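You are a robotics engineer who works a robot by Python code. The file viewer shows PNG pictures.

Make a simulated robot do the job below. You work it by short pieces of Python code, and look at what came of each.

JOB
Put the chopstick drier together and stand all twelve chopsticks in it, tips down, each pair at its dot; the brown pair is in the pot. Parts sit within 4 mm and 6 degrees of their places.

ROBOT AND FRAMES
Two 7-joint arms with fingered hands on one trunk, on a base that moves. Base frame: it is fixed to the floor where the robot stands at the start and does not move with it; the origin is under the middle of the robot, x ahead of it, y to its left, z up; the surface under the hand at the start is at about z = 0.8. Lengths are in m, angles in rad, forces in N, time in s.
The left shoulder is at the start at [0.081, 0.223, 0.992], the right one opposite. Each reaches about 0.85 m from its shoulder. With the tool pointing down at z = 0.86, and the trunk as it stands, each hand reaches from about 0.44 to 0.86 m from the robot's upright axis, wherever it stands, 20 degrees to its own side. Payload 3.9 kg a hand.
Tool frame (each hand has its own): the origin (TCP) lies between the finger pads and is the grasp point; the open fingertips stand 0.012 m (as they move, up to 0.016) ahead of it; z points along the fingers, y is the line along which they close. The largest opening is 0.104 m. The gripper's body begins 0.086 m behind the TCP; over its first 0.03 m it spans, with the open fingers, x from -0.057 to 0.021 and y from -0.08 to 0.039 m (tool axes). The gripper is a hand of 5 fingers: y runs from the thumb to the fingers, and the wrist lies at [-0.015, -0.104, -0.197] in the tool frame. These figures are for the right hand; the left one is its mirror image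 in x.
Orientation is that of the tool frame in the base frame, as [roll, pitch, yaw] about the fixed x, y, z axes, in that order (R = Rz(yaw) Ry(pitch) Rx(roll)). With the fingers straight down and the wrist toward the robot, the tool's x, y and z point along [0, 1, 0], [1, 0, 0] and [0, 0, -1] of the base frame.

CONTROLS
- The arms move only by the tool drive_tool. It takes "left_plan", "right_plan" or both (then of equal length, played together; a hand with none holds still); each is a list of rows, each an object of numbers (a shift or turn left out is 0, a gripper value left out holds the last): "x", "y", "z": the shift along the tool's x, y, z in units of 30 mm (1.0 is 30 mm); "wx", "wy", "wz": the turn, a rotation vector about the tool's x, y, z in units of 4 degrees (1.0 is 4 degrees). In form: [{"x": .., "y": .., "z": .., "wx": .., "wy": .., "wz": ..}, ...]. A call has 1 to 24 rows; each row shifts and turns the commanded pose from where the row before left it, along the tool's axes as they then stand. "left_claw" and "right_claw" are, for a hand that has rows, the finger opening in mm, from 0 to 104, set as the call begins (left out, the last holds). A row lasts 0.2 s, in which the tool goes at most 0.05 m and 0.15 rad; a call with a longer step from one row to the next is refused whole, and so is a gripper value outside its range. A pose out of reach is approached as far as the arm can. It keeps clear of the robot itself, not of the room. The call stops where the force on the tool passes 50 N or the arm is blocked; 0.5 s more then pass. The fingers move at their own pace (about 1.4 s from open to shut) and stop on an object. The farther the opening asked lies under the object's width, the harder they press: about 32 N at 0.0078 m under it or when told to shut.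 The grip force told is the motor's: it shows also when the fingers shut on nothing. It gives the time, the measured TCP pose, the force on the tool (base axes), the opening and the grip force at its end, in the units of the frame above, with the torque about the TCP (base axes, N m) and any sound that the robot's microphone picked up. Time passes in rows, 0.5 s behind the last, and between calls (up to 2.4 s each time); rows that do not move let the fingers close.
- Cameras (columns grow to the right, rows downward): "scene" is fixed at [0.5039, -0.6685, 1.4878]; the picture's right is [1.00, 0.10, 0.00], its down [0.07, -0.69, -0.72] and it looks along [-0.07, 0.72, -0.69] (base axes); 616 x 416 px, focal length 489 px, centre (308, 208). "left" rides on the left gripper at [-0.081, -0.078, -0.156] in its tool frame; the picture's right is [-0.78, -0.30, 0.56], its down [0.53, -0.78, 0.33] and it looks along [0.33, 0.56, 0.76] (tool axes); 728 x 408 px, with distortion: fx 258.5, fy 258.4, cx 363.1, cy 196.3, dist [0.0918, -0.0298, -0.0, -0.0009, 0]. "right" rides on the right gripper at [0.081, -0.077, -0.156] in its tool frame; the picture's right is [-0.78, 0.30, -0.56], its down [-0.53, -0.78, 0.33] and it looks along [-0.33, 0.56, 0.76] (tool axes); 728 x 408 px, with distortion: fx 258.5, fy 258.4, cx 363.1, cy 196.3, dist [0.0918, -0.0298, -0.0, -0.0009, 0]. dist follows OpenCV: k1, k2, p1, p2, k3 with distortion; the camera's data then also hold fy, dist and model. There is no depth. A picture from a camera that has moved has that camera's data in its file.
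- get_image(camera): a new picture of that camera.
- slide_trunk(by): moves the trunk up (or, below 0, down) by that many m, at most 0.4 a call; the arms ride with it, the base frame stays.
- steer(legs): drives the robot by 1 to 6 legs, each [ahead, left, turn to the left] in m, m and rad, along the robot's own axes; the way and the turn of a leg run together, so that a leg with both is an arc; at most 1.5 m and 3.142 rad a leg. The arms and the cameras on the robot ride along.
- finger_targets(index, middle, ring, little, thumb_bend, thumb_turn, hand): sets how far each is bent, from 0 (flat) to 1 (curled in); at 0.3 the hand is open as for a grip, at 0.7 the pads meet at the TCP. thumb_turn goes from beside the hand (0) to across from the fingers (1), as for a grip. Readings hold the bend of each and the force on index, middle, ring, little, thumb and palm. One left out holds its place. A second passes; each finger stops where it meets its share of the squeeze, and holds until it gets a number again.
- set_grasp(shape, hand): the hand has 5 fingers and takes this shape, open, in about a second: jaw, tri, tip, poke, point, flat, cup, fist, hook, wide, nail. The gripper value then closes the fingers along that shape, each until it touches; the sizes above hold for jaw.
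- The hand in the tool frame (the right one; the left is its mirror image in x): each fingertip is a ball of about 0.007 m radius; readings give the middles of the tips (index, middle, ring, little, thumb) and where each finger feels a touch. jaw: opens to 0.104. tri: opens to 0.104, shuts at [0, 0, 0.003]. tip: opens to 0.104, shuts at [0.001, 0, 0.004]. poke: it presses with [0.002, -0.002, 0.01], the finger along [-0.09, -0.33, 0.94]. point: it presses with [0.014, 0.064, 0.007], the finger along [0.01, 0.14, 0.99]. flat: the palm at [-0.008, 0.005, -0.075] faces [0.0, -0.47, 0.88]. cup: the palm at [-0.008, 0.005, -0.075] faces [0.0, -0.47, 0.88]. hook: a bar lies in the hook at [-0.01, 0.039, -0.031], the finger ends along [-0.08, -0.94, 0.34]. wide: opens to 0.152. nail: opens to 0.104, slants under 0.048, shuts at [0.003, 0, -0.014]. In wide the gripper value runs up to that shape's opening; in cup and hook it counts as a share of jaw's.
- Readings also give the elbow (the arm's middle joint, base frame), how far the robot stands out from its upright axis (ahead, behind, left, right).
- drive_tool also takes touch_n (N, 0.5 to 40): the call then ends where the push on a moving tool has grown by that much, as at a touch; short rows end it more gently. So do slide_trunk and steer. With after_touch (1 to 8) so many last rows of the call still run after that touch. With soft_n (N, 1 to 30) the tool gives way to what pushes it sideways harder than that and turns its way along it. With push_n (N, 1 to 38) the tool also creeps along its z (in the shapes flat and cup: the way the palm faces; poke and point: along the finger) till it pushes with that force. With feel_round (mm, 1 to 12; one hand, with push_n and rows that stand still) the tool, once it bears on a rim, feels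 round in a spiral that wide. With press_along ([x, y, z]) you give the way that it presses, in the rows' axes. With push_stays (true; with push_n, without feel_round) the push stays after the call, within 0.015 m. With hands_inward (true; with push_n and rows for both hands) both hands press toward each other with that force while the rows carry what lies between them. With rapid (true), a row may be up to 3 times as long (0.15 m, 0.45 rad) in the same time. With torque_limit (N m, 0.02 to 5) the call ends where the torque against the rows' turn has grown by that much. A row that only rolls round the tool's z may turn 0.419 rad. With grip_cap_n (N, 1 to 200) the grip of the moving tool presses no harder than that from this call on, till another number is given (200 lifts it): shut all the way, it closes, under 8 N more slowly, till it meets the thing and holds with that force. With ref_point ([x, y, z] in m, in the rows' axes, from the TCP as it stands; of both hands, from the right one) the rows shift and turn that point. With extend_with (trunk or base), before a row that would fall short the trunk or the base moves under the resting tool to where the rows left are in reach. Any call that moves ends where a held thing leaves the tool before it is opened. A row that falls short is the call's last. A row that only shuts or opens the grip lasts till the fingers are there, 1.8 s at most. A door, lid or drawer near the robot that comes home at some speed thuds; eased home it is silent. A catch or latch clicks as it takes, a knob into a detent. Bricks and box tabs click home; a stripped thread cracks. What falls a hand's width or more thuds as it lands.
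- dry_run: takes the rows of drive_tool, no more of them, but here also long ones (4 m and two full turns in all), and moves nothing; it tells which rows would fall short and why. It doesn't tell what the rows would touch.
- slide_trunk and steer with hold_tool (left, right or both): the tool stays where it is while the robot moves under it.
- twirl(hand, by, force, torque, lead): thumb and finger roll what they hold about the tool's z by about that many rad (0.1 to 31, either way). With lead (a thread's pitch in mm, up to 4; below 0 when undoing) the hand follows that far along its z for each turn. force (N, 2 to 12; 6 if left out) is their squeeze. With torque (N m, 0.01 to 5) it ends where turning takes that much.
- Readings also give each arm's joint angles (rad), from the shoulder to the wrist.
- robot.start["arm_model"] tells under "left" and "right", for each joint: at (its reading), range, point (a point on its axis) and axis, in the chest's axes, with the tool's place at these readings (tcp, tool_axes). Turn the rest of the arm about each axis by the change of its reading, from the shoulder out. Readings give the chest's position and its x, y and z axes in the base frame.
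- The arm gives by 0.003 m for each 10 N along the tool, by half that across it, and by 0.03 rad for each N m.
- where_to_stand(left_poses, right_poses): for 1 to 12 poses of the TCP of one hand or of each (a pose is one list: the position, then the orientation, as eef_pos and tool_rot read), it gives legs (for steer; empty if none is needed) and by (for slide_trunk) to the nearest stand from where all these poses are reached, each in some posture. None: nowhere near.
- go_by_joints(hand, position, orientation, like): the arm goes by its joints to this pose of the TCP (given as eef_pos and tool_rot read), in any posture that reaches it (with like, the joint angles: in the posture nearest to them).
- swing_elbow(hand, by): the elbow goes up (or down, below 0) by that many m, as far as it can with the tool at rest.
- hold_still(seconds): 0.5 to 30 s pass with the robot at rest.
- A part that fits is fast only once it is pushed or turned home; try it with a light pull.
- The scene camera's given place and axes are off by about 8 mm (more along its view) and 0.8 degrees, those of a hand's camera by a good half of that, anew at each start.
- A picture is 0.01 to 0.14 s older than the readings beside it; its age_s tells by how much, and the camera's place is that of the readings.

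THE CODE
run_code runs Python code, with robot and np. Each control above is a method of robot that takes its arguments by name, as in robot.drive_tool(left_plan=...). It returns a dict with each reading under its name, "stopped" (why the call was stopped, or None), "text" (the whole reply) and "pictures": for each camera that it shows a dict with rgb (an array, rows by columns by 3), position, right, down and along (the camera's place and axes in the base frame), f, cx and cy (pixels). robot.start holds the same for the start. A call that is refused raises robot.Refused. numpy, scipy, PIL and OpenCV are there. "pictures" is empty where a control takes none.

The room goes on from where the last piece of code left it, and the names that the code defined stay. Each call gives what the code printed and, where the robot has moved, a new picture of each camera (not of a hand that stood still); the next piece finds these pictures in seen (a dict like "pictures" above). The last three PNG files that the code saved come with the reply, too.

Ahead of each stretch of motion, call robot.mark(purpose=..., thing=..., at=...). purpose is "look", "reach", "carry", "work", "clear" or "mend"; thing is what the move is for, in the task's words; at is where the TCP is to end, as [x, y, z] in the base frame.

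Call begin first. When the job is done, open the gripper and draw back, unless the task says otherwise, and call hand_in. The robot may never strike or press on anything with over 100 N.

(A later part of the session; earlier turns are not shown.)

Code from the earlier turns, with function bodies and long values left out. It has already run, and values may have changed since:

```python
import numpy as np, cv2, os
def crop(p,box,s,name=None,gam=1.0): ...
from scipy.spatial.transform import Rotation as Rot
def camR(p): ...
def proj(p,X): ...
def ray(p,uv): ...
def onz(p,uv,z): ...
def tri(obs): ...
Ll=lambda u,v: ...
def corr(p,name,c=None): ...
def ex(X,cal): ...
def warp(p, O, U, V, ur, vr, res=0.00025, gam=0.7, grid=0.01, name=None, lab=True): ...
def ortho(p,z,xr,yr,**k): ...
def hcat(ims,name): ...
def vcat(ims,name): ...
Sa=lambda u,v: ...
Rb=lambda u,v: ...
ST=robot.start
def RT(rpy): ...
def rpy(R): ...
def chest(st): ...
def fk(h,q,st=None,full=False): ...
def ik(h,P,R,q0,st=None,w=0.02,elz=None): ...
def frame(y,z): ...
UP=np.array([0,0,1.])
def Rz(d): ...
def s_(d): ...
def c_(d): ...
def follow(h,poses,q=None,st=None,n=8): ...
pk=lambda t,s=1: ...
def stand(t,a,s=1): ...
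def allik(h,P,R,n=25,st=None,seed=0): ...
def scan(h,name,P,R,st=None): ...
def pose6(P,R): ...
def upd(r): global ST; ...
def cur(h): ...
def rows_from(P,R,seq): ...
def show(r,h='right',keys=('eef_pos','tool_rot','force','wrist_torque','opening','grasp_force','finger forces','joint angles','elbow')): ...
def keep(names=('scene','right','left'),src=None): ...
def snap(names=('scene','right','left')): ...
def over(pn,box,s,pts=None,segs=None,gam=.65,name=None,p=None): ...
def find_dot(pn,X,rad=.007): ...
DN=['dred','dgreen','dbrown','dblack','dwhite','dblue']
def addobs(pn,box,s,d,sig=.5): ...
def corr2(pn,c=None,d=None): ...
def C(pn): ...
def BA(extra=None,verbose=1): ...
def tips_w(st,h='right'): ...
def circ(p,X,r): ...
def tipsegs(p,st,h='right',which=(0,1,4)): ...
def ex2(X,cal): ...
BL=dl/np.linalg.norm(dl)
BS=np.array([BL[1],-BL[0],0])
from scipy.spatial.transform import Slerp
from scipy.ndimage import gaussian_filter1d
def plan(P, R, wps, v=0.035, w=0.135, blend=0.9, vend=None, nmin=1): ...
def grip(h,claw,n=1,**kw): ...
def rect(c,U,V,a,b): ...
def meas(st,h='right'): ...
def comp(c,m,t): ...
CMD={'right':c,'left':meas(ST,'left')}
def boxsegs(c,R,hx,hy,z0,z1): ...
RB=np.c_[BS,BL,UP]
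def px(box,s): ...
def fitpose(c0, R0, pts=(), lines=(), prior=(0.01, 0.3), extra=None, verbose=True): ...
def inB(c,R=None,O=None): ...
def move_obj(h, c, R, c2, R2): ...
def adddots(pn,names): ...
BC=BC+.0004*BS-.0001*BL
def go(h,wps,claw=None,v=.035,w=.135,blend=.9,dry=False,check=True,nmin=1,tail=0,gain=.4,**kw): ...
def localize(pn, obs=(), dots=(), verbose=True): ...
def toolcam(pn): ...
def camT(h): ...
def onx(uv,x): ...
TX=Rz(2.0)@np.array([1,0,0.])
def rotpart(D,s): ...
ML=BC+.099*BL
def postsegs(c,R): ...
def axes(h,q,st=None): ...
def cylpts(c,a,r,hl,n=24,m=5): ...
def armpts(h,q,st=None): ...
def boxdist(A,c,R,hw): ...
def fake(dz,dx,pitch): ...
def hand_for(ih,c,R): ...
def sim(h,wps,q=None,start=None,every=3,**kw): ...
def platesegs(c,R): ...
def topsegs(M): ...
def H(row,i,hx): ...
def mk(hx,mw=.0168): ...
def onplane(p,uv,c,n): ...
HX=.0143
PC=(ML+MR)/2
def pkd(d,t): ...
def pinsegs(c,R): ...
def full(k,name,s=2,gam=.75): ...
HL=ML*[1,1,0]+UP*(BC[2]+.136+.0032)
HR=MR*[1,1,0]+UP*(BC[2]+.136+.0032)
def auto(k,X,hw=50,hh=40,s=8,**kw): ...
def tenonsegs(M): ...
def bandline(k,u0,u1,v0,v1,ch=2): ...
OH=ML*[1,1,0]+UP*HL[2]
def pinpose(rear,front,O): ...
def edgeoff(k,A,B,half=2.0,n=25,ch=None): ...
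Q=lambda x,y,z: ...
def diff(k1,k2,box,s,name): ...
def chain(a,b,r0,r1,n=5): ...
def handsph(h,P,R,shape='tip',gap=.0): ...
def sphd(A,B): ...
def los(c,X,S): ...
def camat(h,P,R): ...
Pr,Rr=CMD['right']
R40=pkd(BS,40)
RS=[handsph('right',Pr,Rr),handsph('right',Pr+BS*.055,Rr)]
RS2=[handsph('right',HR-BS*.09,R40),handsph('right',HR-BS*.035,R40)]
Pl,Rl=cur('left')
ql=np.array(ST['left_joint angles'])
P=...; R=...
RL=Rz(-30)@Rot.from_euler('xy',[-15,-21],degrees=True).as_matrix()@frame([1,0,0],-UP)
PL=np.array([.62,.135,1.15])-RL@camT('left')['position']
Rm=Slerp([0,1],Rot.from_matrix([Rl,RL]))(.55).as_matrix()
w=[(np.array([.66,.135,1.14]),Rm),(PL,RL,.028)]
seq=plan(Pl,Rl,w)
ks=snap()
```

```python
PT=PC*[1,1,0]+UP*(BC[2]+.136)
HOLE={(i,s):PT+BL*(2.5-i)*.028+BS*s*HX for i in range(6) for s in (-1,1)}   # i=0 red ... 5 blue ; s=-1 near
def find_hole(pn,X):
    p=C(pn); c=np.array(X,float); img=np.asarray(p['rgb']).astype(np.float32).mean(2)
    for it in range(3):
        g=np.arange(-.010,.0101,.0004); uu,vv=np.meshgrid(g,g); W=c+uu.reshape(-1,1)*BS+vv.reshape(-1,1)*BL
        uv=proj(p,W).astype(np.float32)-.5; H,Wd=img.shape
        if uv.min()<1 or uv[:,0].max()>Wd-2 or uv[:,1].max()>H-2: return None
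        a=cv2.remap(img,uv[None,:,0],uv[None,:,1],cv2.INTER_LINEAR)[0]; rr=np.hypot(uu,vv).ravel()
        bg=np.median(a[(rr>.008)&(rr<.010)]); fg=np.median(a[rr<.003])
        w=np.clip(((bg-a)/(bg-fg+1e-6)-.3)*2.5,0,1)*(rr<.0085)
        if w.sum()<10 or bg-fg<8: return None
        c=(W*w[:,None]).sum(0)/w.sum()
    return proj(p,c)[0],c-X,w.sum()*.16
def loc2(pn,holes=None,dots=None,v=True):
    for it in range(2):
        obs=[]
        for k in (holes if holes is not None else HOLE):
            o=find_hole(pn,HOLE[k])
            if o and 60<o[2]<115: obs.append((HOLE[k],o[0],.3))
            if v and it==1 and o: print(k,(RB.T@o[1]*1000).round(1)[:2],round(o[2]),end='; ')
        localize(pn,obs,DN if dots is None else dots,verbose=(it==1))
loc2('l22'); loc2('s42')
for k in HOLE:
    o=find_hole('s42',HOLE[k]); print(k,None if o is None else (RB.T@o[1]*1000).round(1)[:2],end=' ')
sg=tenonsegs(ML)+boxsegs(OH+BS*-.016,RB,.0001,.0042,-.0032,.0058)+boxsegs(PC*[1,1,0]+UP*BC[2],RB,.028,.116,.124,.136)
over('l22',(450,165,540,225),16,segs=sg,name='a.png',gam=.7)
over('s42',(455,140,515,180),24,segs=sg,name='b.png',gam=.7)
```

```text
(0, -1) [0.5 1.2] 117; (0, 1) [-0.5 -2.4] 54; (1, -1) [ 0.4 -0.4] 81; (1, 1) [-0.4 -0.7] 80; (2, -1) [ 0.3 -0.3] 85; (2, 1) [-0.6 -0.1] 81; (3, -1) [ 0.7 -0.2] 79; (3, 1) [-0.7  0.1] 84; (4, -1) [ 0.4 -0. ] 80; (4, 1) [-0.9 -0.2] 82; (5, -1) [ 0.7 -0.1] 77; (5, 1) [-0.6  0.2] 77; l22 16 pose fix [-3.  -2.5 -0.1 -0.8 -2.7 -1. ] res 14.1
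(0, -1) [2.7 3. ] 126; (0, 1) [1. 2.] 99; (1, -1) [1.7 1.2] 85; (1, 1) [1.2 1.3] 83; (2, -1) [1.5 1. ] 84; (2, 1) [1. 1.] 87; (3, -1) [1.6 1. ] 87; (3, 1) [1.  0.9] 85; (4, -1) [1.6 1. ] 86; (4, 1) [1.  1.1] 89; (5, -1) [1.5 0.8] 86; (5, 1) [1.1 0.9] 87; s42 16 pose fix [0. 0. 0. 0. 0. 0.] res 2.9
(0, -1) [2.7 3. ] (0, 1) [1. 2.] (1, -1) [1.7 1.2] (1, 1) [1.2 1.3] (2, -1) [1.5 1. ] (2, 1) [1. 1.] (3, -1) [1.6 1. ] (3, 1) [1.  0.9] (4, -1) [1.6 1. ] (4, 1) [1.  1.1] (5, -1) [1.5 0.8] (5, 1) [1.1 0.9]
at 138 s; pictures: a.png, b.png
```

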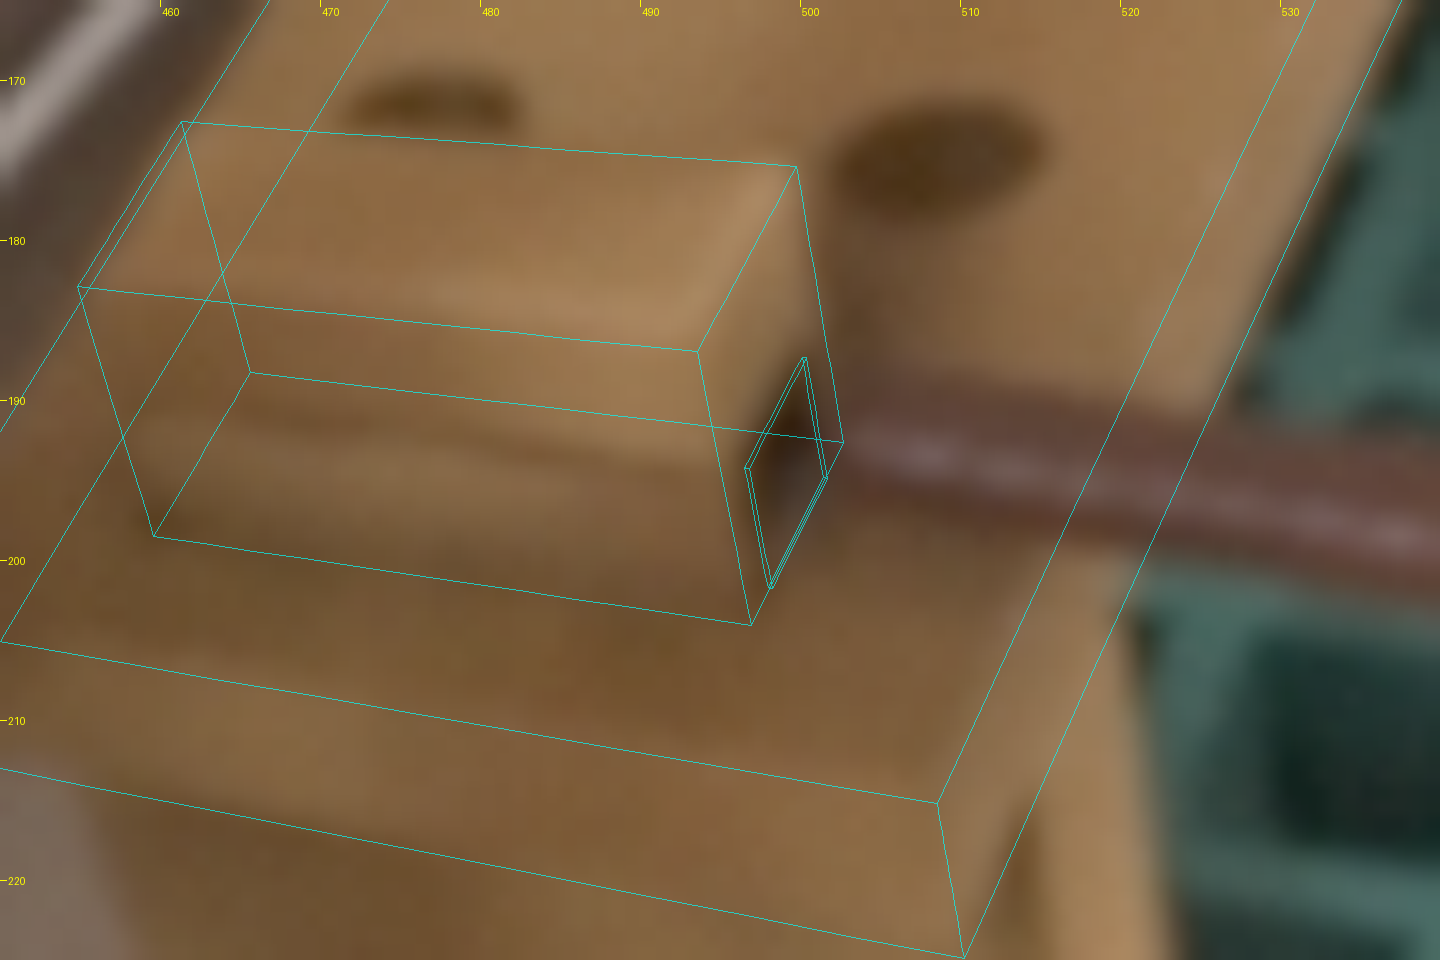

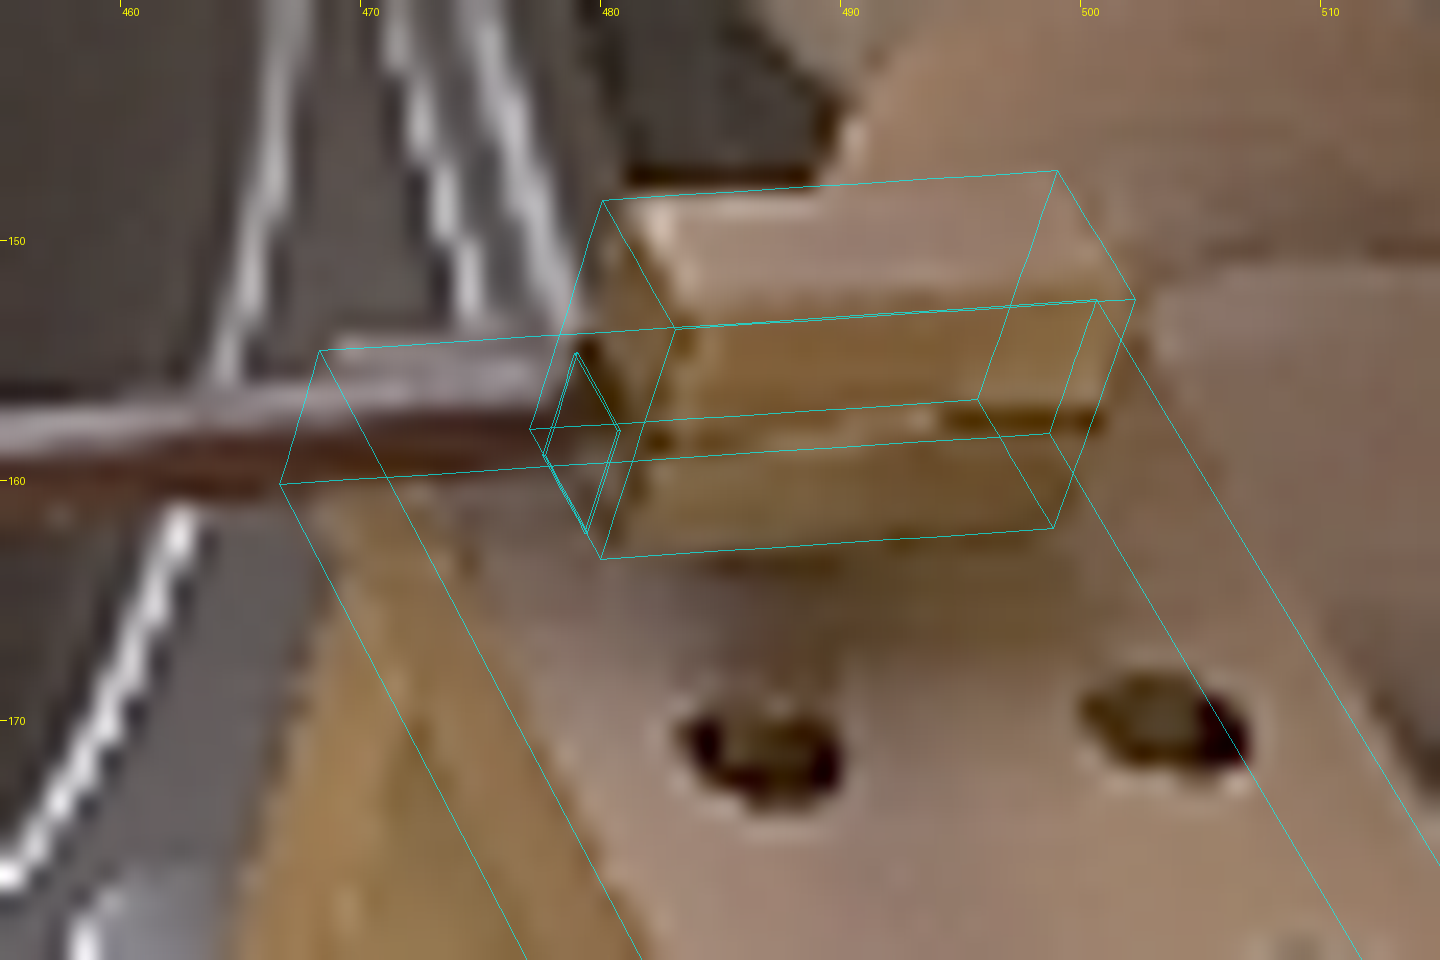

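```python
HX=.0139
HOLE={(i,s):PT+BL*(2.5-i)*.028+BS*s*HX for i in range(6) for s in (-1,1)}
SOFF=np.mean([find_hole('s42',HOLE[k])[0]-proj(C('s42'),HOLE[k])[0] for k in HOLE if k[0]>0],0); print(SOFF)
def CS(k):
    p=dict(C(k))
    if k[0]=='s': p['cx']=p['cx']+SOFF[0]; p['cy']=p['cy']+SOFF[1]
    return p
def prof_edge(p,A,B,half=2.5,lin=True):
    a=np.asarray(p['rgb']).astype(np.float32)
    uv=proj(p,np.linspace(A,B,6)); d=uv[-1]-uv[0]; n=np.array([-d[1],d[0]])/np.linalg.norm(d); s=np.arange(-half,half+.01,.125)
    if uv.min()<4 or uv[:,0].max()>a.shape[1]-4 or uv[:,1].max()>a.shape[0]-4: return None
    X=(uv[None,:,0]+s[:,None]*n[0]-.5).astype(np.float32); Y=(uv[None,:,1]+s[:,None]*n[1]-.5).astype(np.float32)
    pr=cv2.remap(a,X,Y,cv2.INTER_CUBIC).mean(1); g=np.linalg.norm(np.gradient(gaussian_filter1d(pr,2,axis=0,mode='nearest'),axis=0),axis=1)*8
    j=(g*np.exp(-.5*(s/half/1.2)**2)).argmax()
    if j<2 or j>len(s)-3 or g[j]<6: return None
    w=np.clip(g-.75*g[j],0,None)*(np.abs(s-s[j])<1); return uv.mean(0)+n*(s*w).sum()/w.sum(),g[j]
def sil(p,c,R,a):
    E=[np.array([0,y,z])*a/2 for y in (-1,1) for z in (-1,1)]; n=np.cross(R[:,0],c-p['position']); v=[(R@e)@n for e in E]
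    return E[int(np.argmin(v))],E[int(np.argmax(v))]
def fitpin(c,R,views,a=.006,halfs=(3.5,2,1.5),O=None):
    for hf in halfs:
        lines=[]
        for p,x0,x1 in views:
            for e in sil(p,c,R,a):
                for x in np.arange(x0,x1,.005):
                    o=prof_edge(p,c+R@(e+[x,0,0]),c+R@(e+[x+.005,0,0]),hf if p['rgb'].shape[1]>700 else min(hf,1.8))
                    if o: lines.append((p,e+[-.03,0,0],e+[.03,0,0],o[0],.3))
        c0,R0=c,R
        c,R=fitpose(c,R,lines=lines,verbose=False,extra=lambda c,R:[(c-c0)@R0[:,0]/.0001,R[2,1]/.003])
    r=np.array([np.cross(c+R@A-p['position'],R[:,0])@ray(p,uv)/np.linalg.norm(np.cross(c+R@A-p['position'],R[:,0]))*p['f'] for p,A,B,uv,s in lines])
    print('res',r.round(1)); print('rear',inB(c-R[:,0]*.0375,O=O),'front',inB(c+R[:,0]*.0375,O=O))
    return c,R
c0,R0=pinpose((-93,0,0.3),(-18,1,3),OH)
cF,RF=fitpin(c0,R0,[(CS('l22'),-.025,.03),(CS('s42'),-.022,.03)],O=OH)
over('l22',(485,170,625,230),11,segs=boxsegs(cF,RF,.0375,.003,-.003,.003),name='a.png',gam=.7)
over('s42',(430,140,500,180),22,segs=boxsegs(cF,RF,.0375,.003,-.003,.003)+tenonsegs(ML),name='b.png',gam=.7,p=CS('s42'))
```

```text
[ 0.5762 -0.5494]
res [-0.4 -0.4 -0.5 -0.5 -0.5 -0.5  0.1 -0.  -0.3 -0.6 -0.6  0.4  0.3  0.3  0.5  0.5  0.3  0.4  0.4  0.4  0.3  0.1 -0.5 -0.1  0.1  0.3 -0.1  0.2 -0.3 -0.1 -0.3
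 -0.3 -0.  -0.1 -0.   0.1 -0.   0.   0.2  0.3  0.2  0.4 -1.   0.3]
rear [-92.9  -0.1  -1.6] front [-18.1  -0.9   4.4]
at 138 s; pictures: a.png, b.png
```

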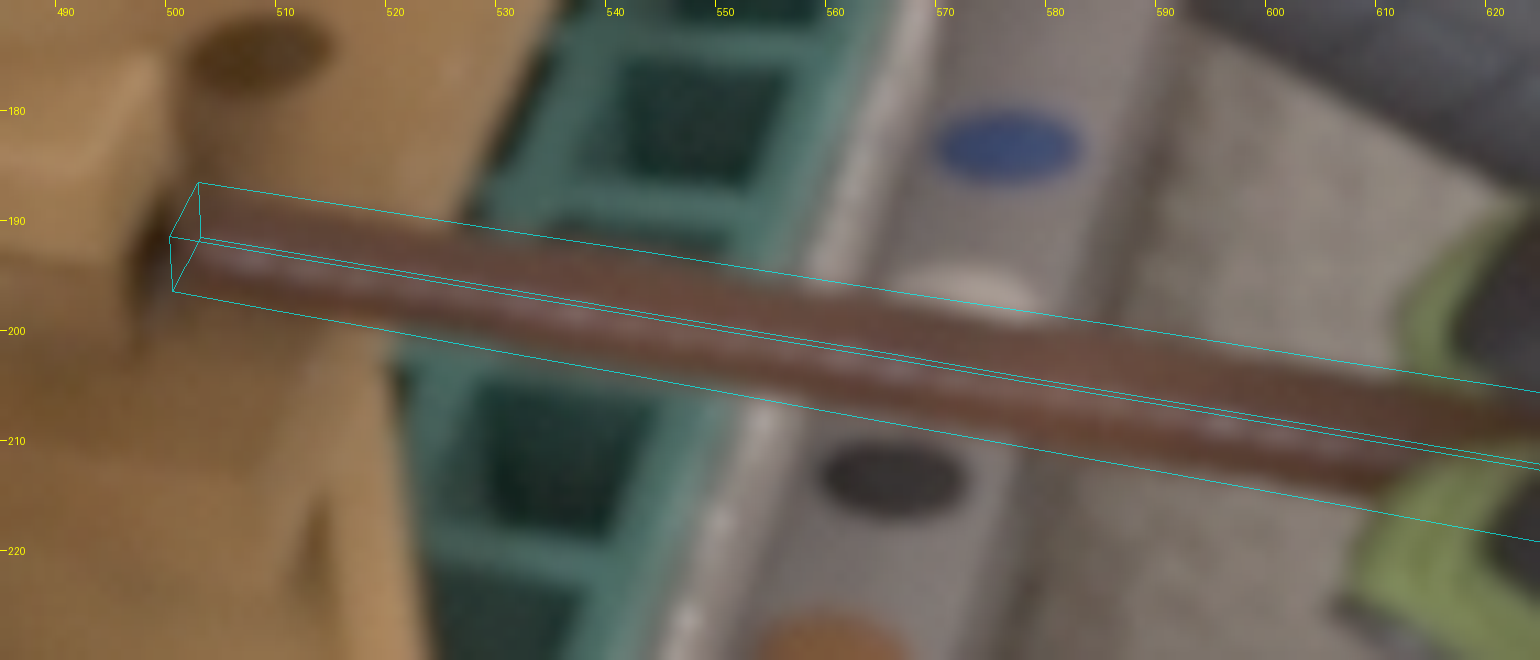

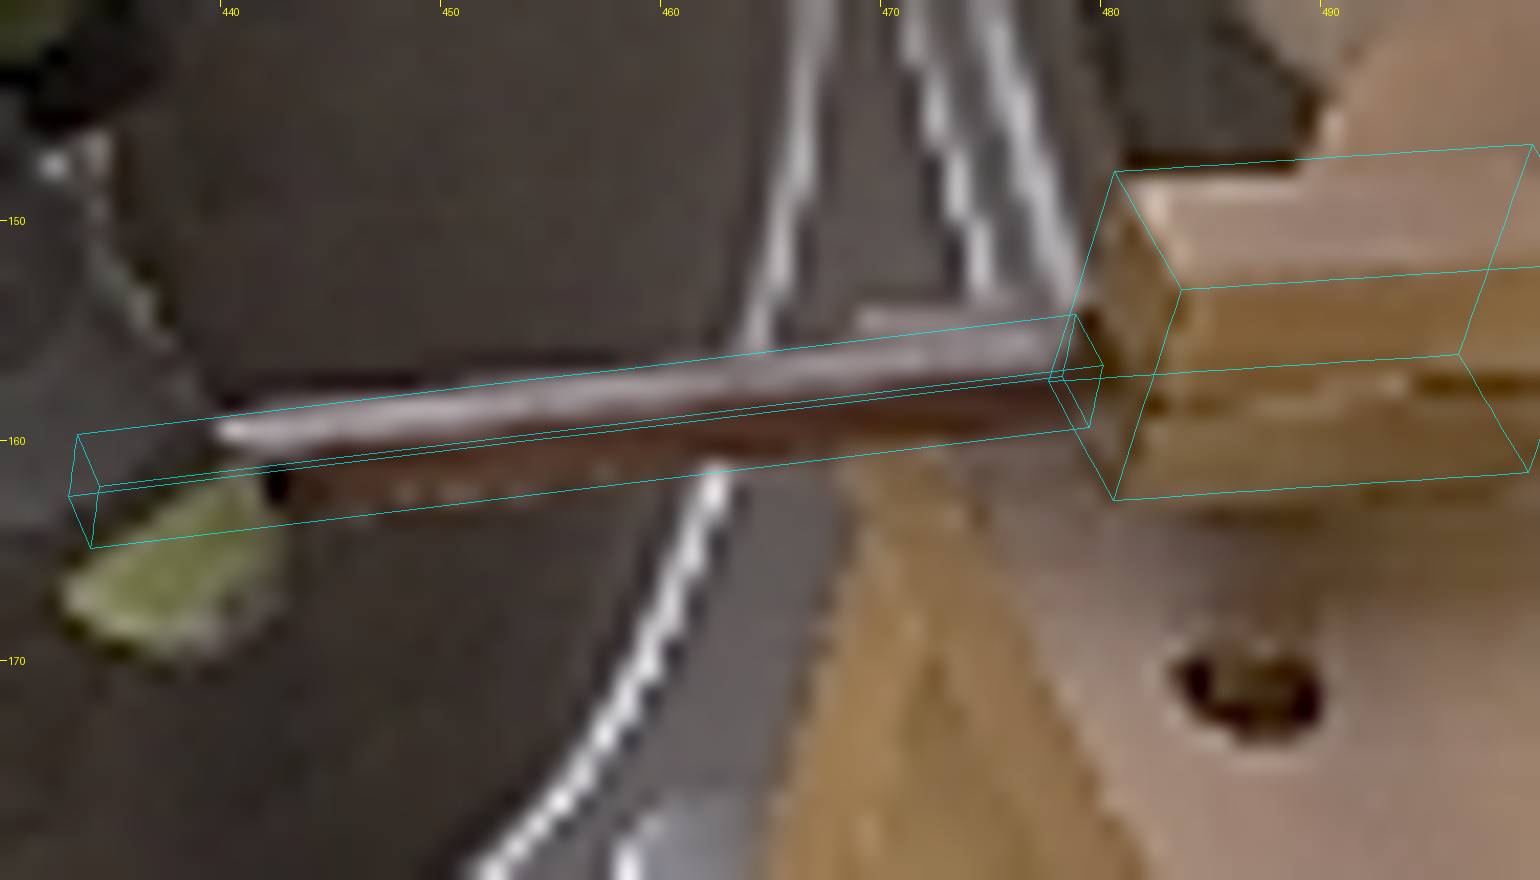

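```python
robot.mark(purpose='carry',thing='pin',at=list(CMD['right'][0]+BS*.055))
c0,R0=pinpose((-93.9,-0.1,-1.6),(-19,-0.9,4.4),OH)
c1,R1_=pinpose((-93,-0.3,0.8),(-18,-0.3,0.8),OH)
r=go('right',[move_obj('right',c0,R0,c1,R1_)+(.003,)],w=.04,blend=.5,gain=0,check=False)
ks=snap(); loc2(ks[2],v=False)
cF,RF=fitpin(c1,R1_,[(CS(ks[2]),-.025,.03),(CS(ks[0]),-.022,.03)],a=.0056,O=OH)
over(ks[2],(470,170,560,225),16,name='a.png',gam=.7)
over(ks[0],(430,140,500,180),22,name='b.png',gam=.7,p=CS(ks[0]))
```

```text
t 139.5 rows 3 stopped:  | at [ 0.6521 -0.0302  0.9733] err mm [-1.2 -1.4 -1.2] deg [0.04 0.15 0.01] F [-0.2, -0.2, 0.7] open 0.0007 ff [9.5, 0.1, 0.0, 0.0, 9.6, 0.1] q [ 1.42  0.48 -1.34  1.35  1.65 -0.94 -1.12] elbow [0.3752, -0.3567, 1.1305]
kept ['s43', 'r47', 'l23']
l23 16 pose fix [-1.2 -1.2 -0.2 -0.  -3.  -3.4] res 12.7
res [-0.2 -0.1 -0.2 -0.3 -0.3 -0.4  0.2  0.3  0.  -0.2 -0.3  0.2 -0.   0.1  0.3  0.3  0.2  0.3 -0.7  0.2  0.3 -0.  -1.2  0.3  0.4  0.5  0.6 -0.1 -0.1 -0.  -0.2
 -0.5 -0.4 -0.1  0.   0.1 -0.1 -0.2 -0.3 -0.3 -0.1 -0.   1.   1.1]
rear [-93.    0.6   0.7] front [-18.   -1.6   0.8]
at 140 s; pictures: scene, right, a.png, b.png
```

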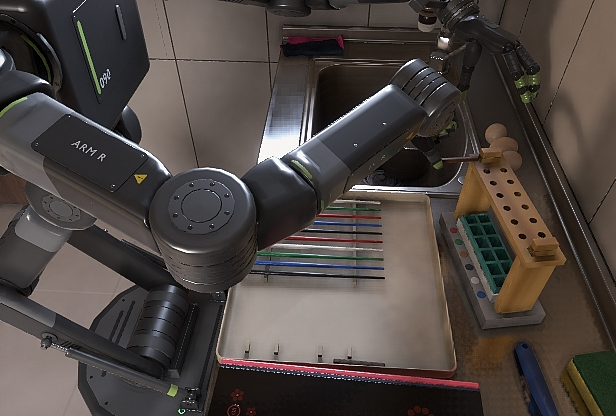

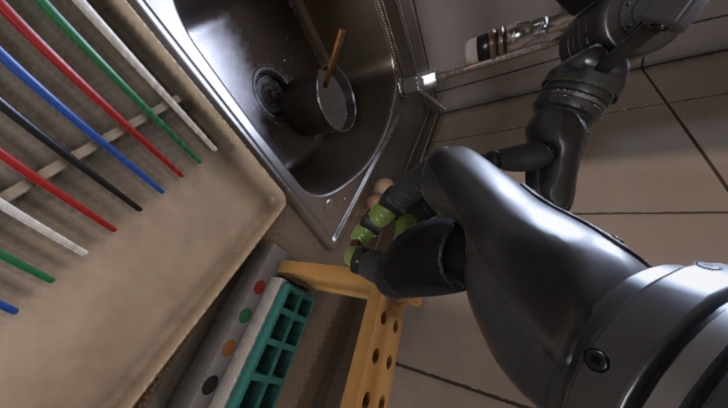

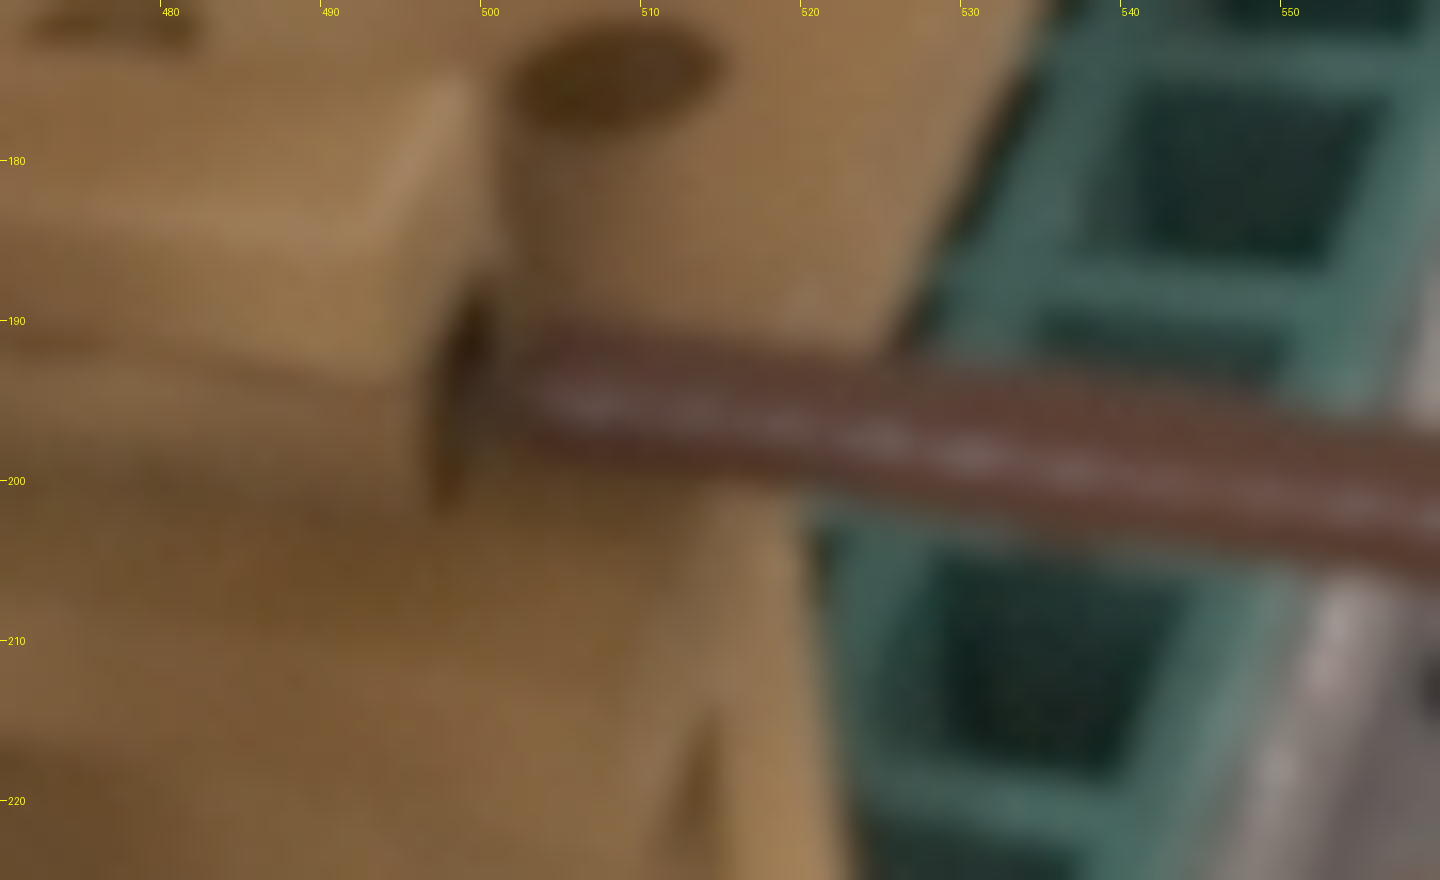

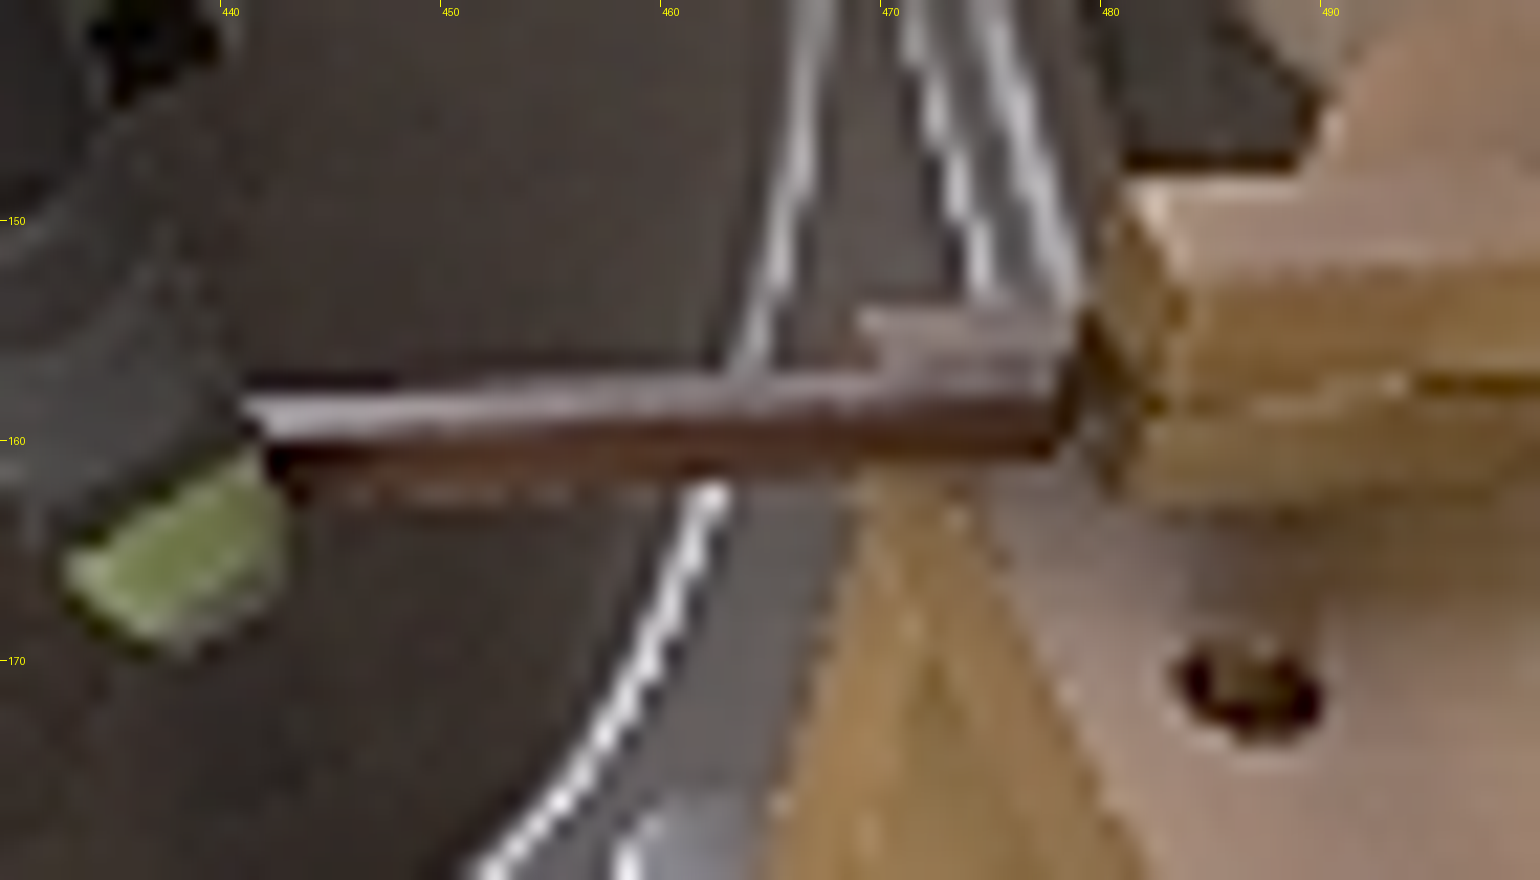

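```python
c0,R0=pinpose((-94.5,0.6,0.7),(-19.5,-1.6,0.8),OH)
c1,R1_=pinpose((-94.2,-0.4,0.7),(-19.2,-0.4,0.7),OH); c2=c1+BS*.007
r=go('right',[move_obj('right',c0,R0,c1,R1_)+(.001,),move_obj('right',c0,R0,c2,R1_)+(.0025,)],w=.02,blend=.4,gain=0,check=False)
kp=ks; ks=snap(); loc2(ks[2],v=False)
cF,RF=fitpin(c2,R1_,[(CS(ks[2]),-.025,.025),(CS(ks[0]),-.022,.025)],a=.0056,O=OH)
over(ks[2],(470,170,560,225),16,name='a.png',gam=.7)
diff(kp[2],ks[2],(430,40,640,300),4,'b.png')
```

```text
t 140.8 rows 5 stopped:  | at [ 0.6623 -0.0288  0.9727] err mm [ 1.6 -0.7 -1.8] deg [-0.03  0.24 -0.04] F [-0.1, -0.5, 0.0] open 0.0007 ff [9.5, 0.0, 0.0, 0.1, 9.6, 0.0] q [ 1.41  0.45 -1.32  1.29  1.69 -0.97 -1.2 ] elbow [0.3767, -0.3487, 1.1295]
kept ['s44', 'r48', 'l24']
l24 17 pose fix [ 0.5 -1.4  0.7 -0.4 -3.5 -2.6] res 12.6
res [-0.3 -0.3 -0.3 -0.2 -0.3  0.3  0.4 -0.2 -0.2 -0.2  0.2  0.1  0.3  0.3  0.2  0.3 -0.8  0.2  0.3 -0.1 -1.  -0.9  0.8 -0.2  0.  -0.  -0.5 -0.6 -0.5 -0.5  0.4
  0.5  0.4  0.  -0.2 -0.2 -0.1  1.1  1.   0.9]
rear [-87.2   0.2   2. ] front [-12.2  -1.8   0.4]
at 141 s; pictures: scene, right, a.png, b.png
```

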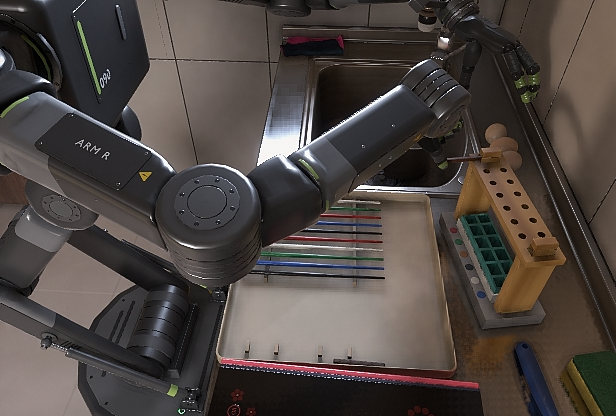

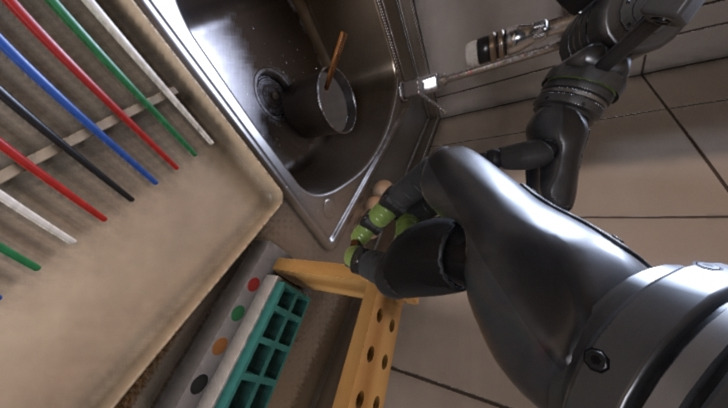

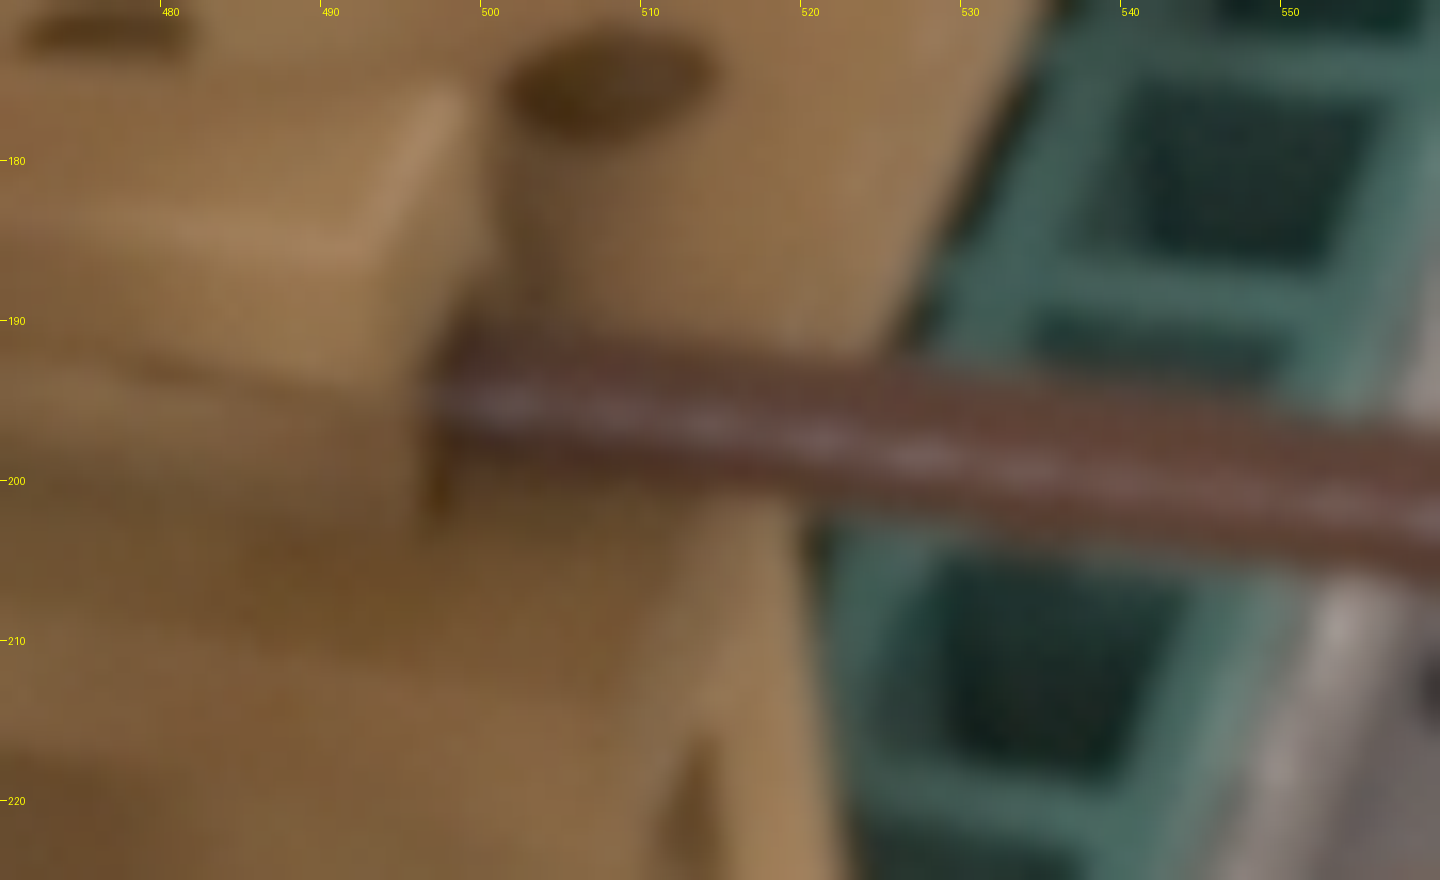

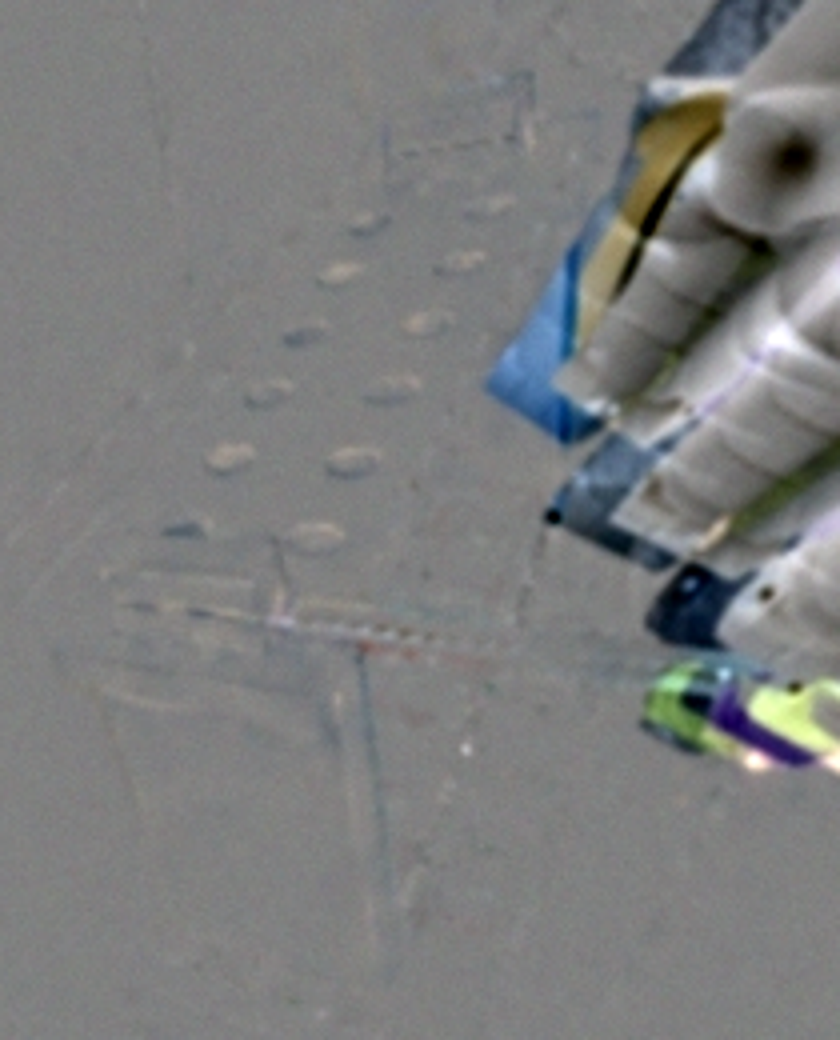

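```python
robot.mark(purpose='work',thing='pin',at=list(CMD['right'][0]+BS*.044))
c0,R0=pinpose((-85,0.3,1.6),(-10,-1.6,0.4),OH)
c1,R1_=pinpose((-65,-0.3,1.0),(10,-0.6,0.6),OH)
r=go('right',[move_obj('right',c0,R0,c1,R1_)+(.004,)],w=.02,blend=.5,gain=0,check=False)
kp=ks; ks=snap(); loc2(ks[2],holes=[(i,1) for i in range(1,6)]+[(1,-1),(2,-1)],dots=DN[:2],v=False)
over(ks[2],(440,120,620,240),8,name='a.png',gam=.7)
diff(kp[2],ks[2],(430,40,640,300),4,'b.png')
```

```text
t 142.3 rows 6 stopped:  | at [ 0.6806 -0.0256  0.9731] err mm [ 0.3 -0.9 -0.9] deg [-0.15  0.08 -0.2 ] F [-0.1, 0.7, 0.3] open 0.0008 ff [9.4, 0.1, 0.0, 0.1, 9.4, 0.0] q [ 1.41  0.4  -1.3   1.18  1.72 -0.99 -1.29] elbow [0.3861, -0.3323, 1.1281]
kept ['s45', 'r49', 'l25']
l25 8 pose fix [ 0.  -0.6  1.  -0.4 -3.4 -2.7] res 1.5
at 142 s; pictures: scene, right, a.png, b.png
```

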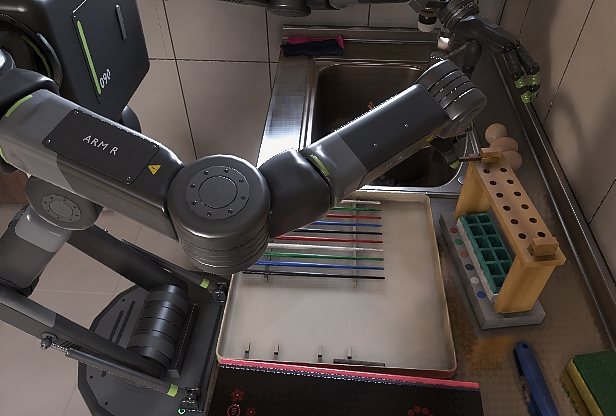

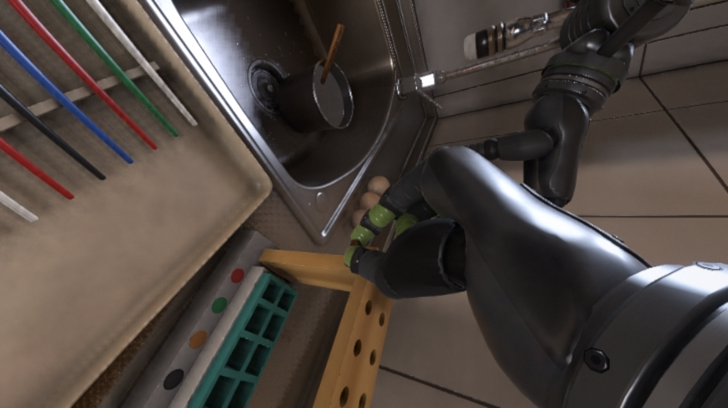

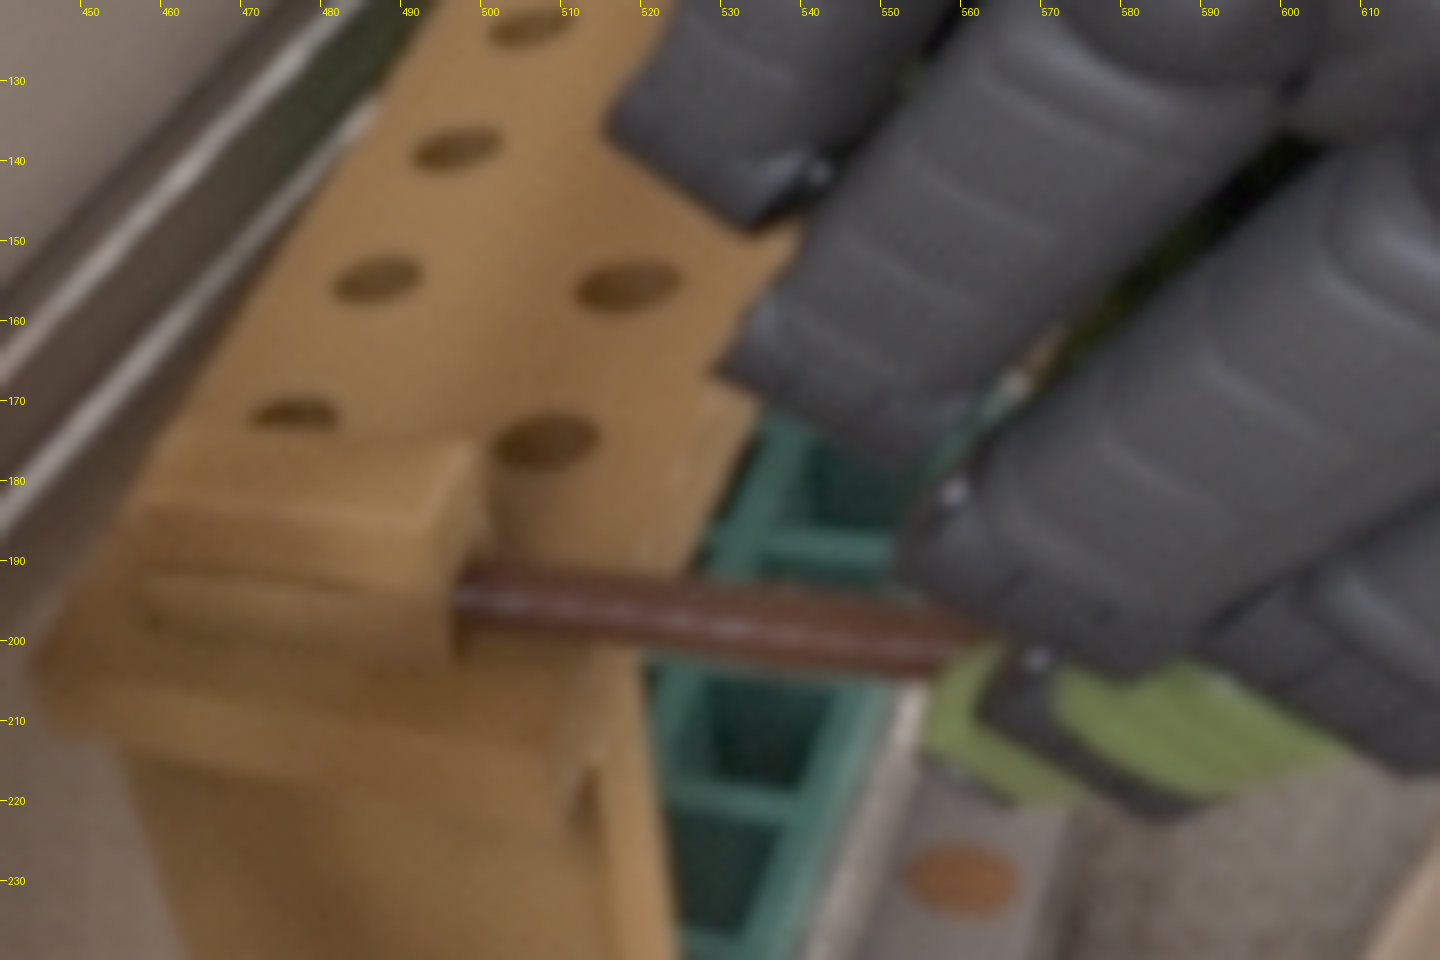

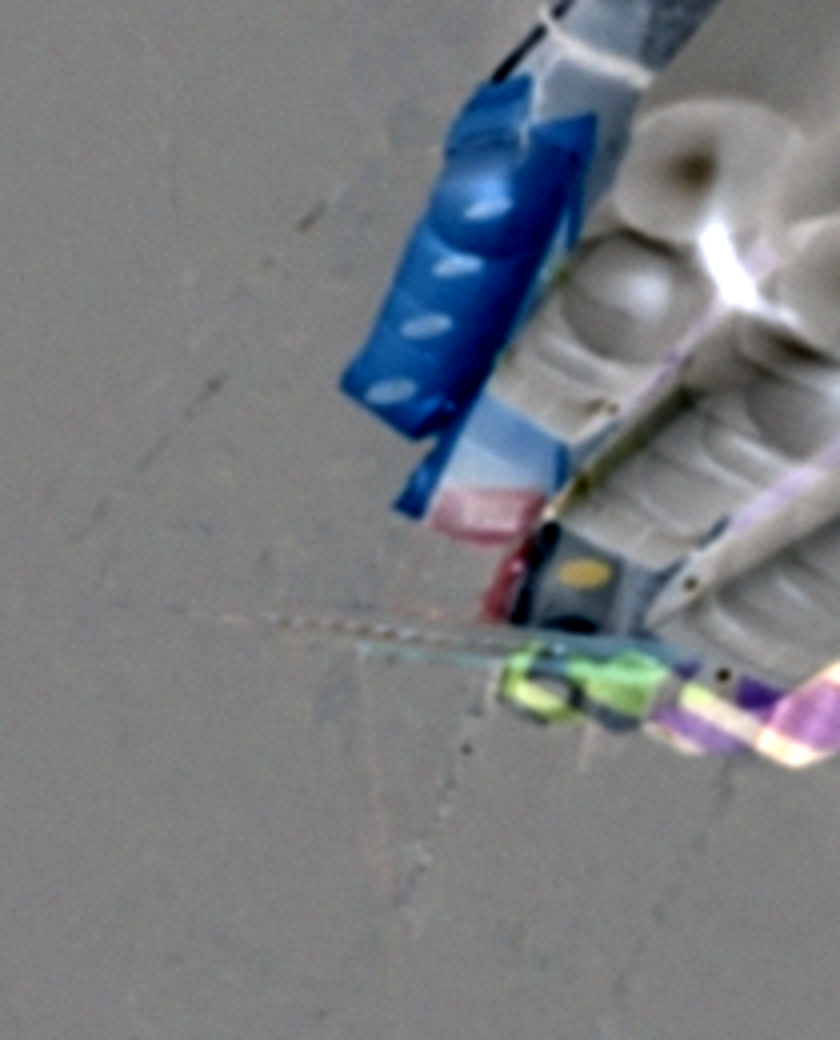

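```python
P,R=CMD['right']
r=go('right',[(P+BS*.0245+UP*.0005,R,.004)],blend=.6,gain=0,check=False)
kp=ks; ks=snap(); 
over(ks[2],(420,150,580,240),9,name='a.png',gam=.7)
diff(kp[2],ks[2],(410,40,640,300),4,'b.png')
c2,R2_=pinpose((-37.5,0,0),(37.5,0,0),OH)
over(ks[0],(440,130,530,185),16,name='c.png',gam=.7,segs=pinsegs(c2,R2_),p=CS(ks[0]))
```

```text
t 144.2 rows 8 stopped:  | at [ 0.7041 -0.0216  0.9729] err mm [-0.3 -1.7 -1.6] deg [-0.15  0.08 -0.31] F [-0.4, 0.7, 0.8] open 0.0008 ff [9.5, 0.0, 0.0, 0.1, 9.6, 0.0] q [ 1.43  0.32 -1.29  1.01  1.76 -1.01 -1.39] elbow [0.3916, -0.3098, 1.133]
kept ['s46', 'r50', 'l26']
at 144 s; pictures: scene, right, a.png, b.png, c.png
```

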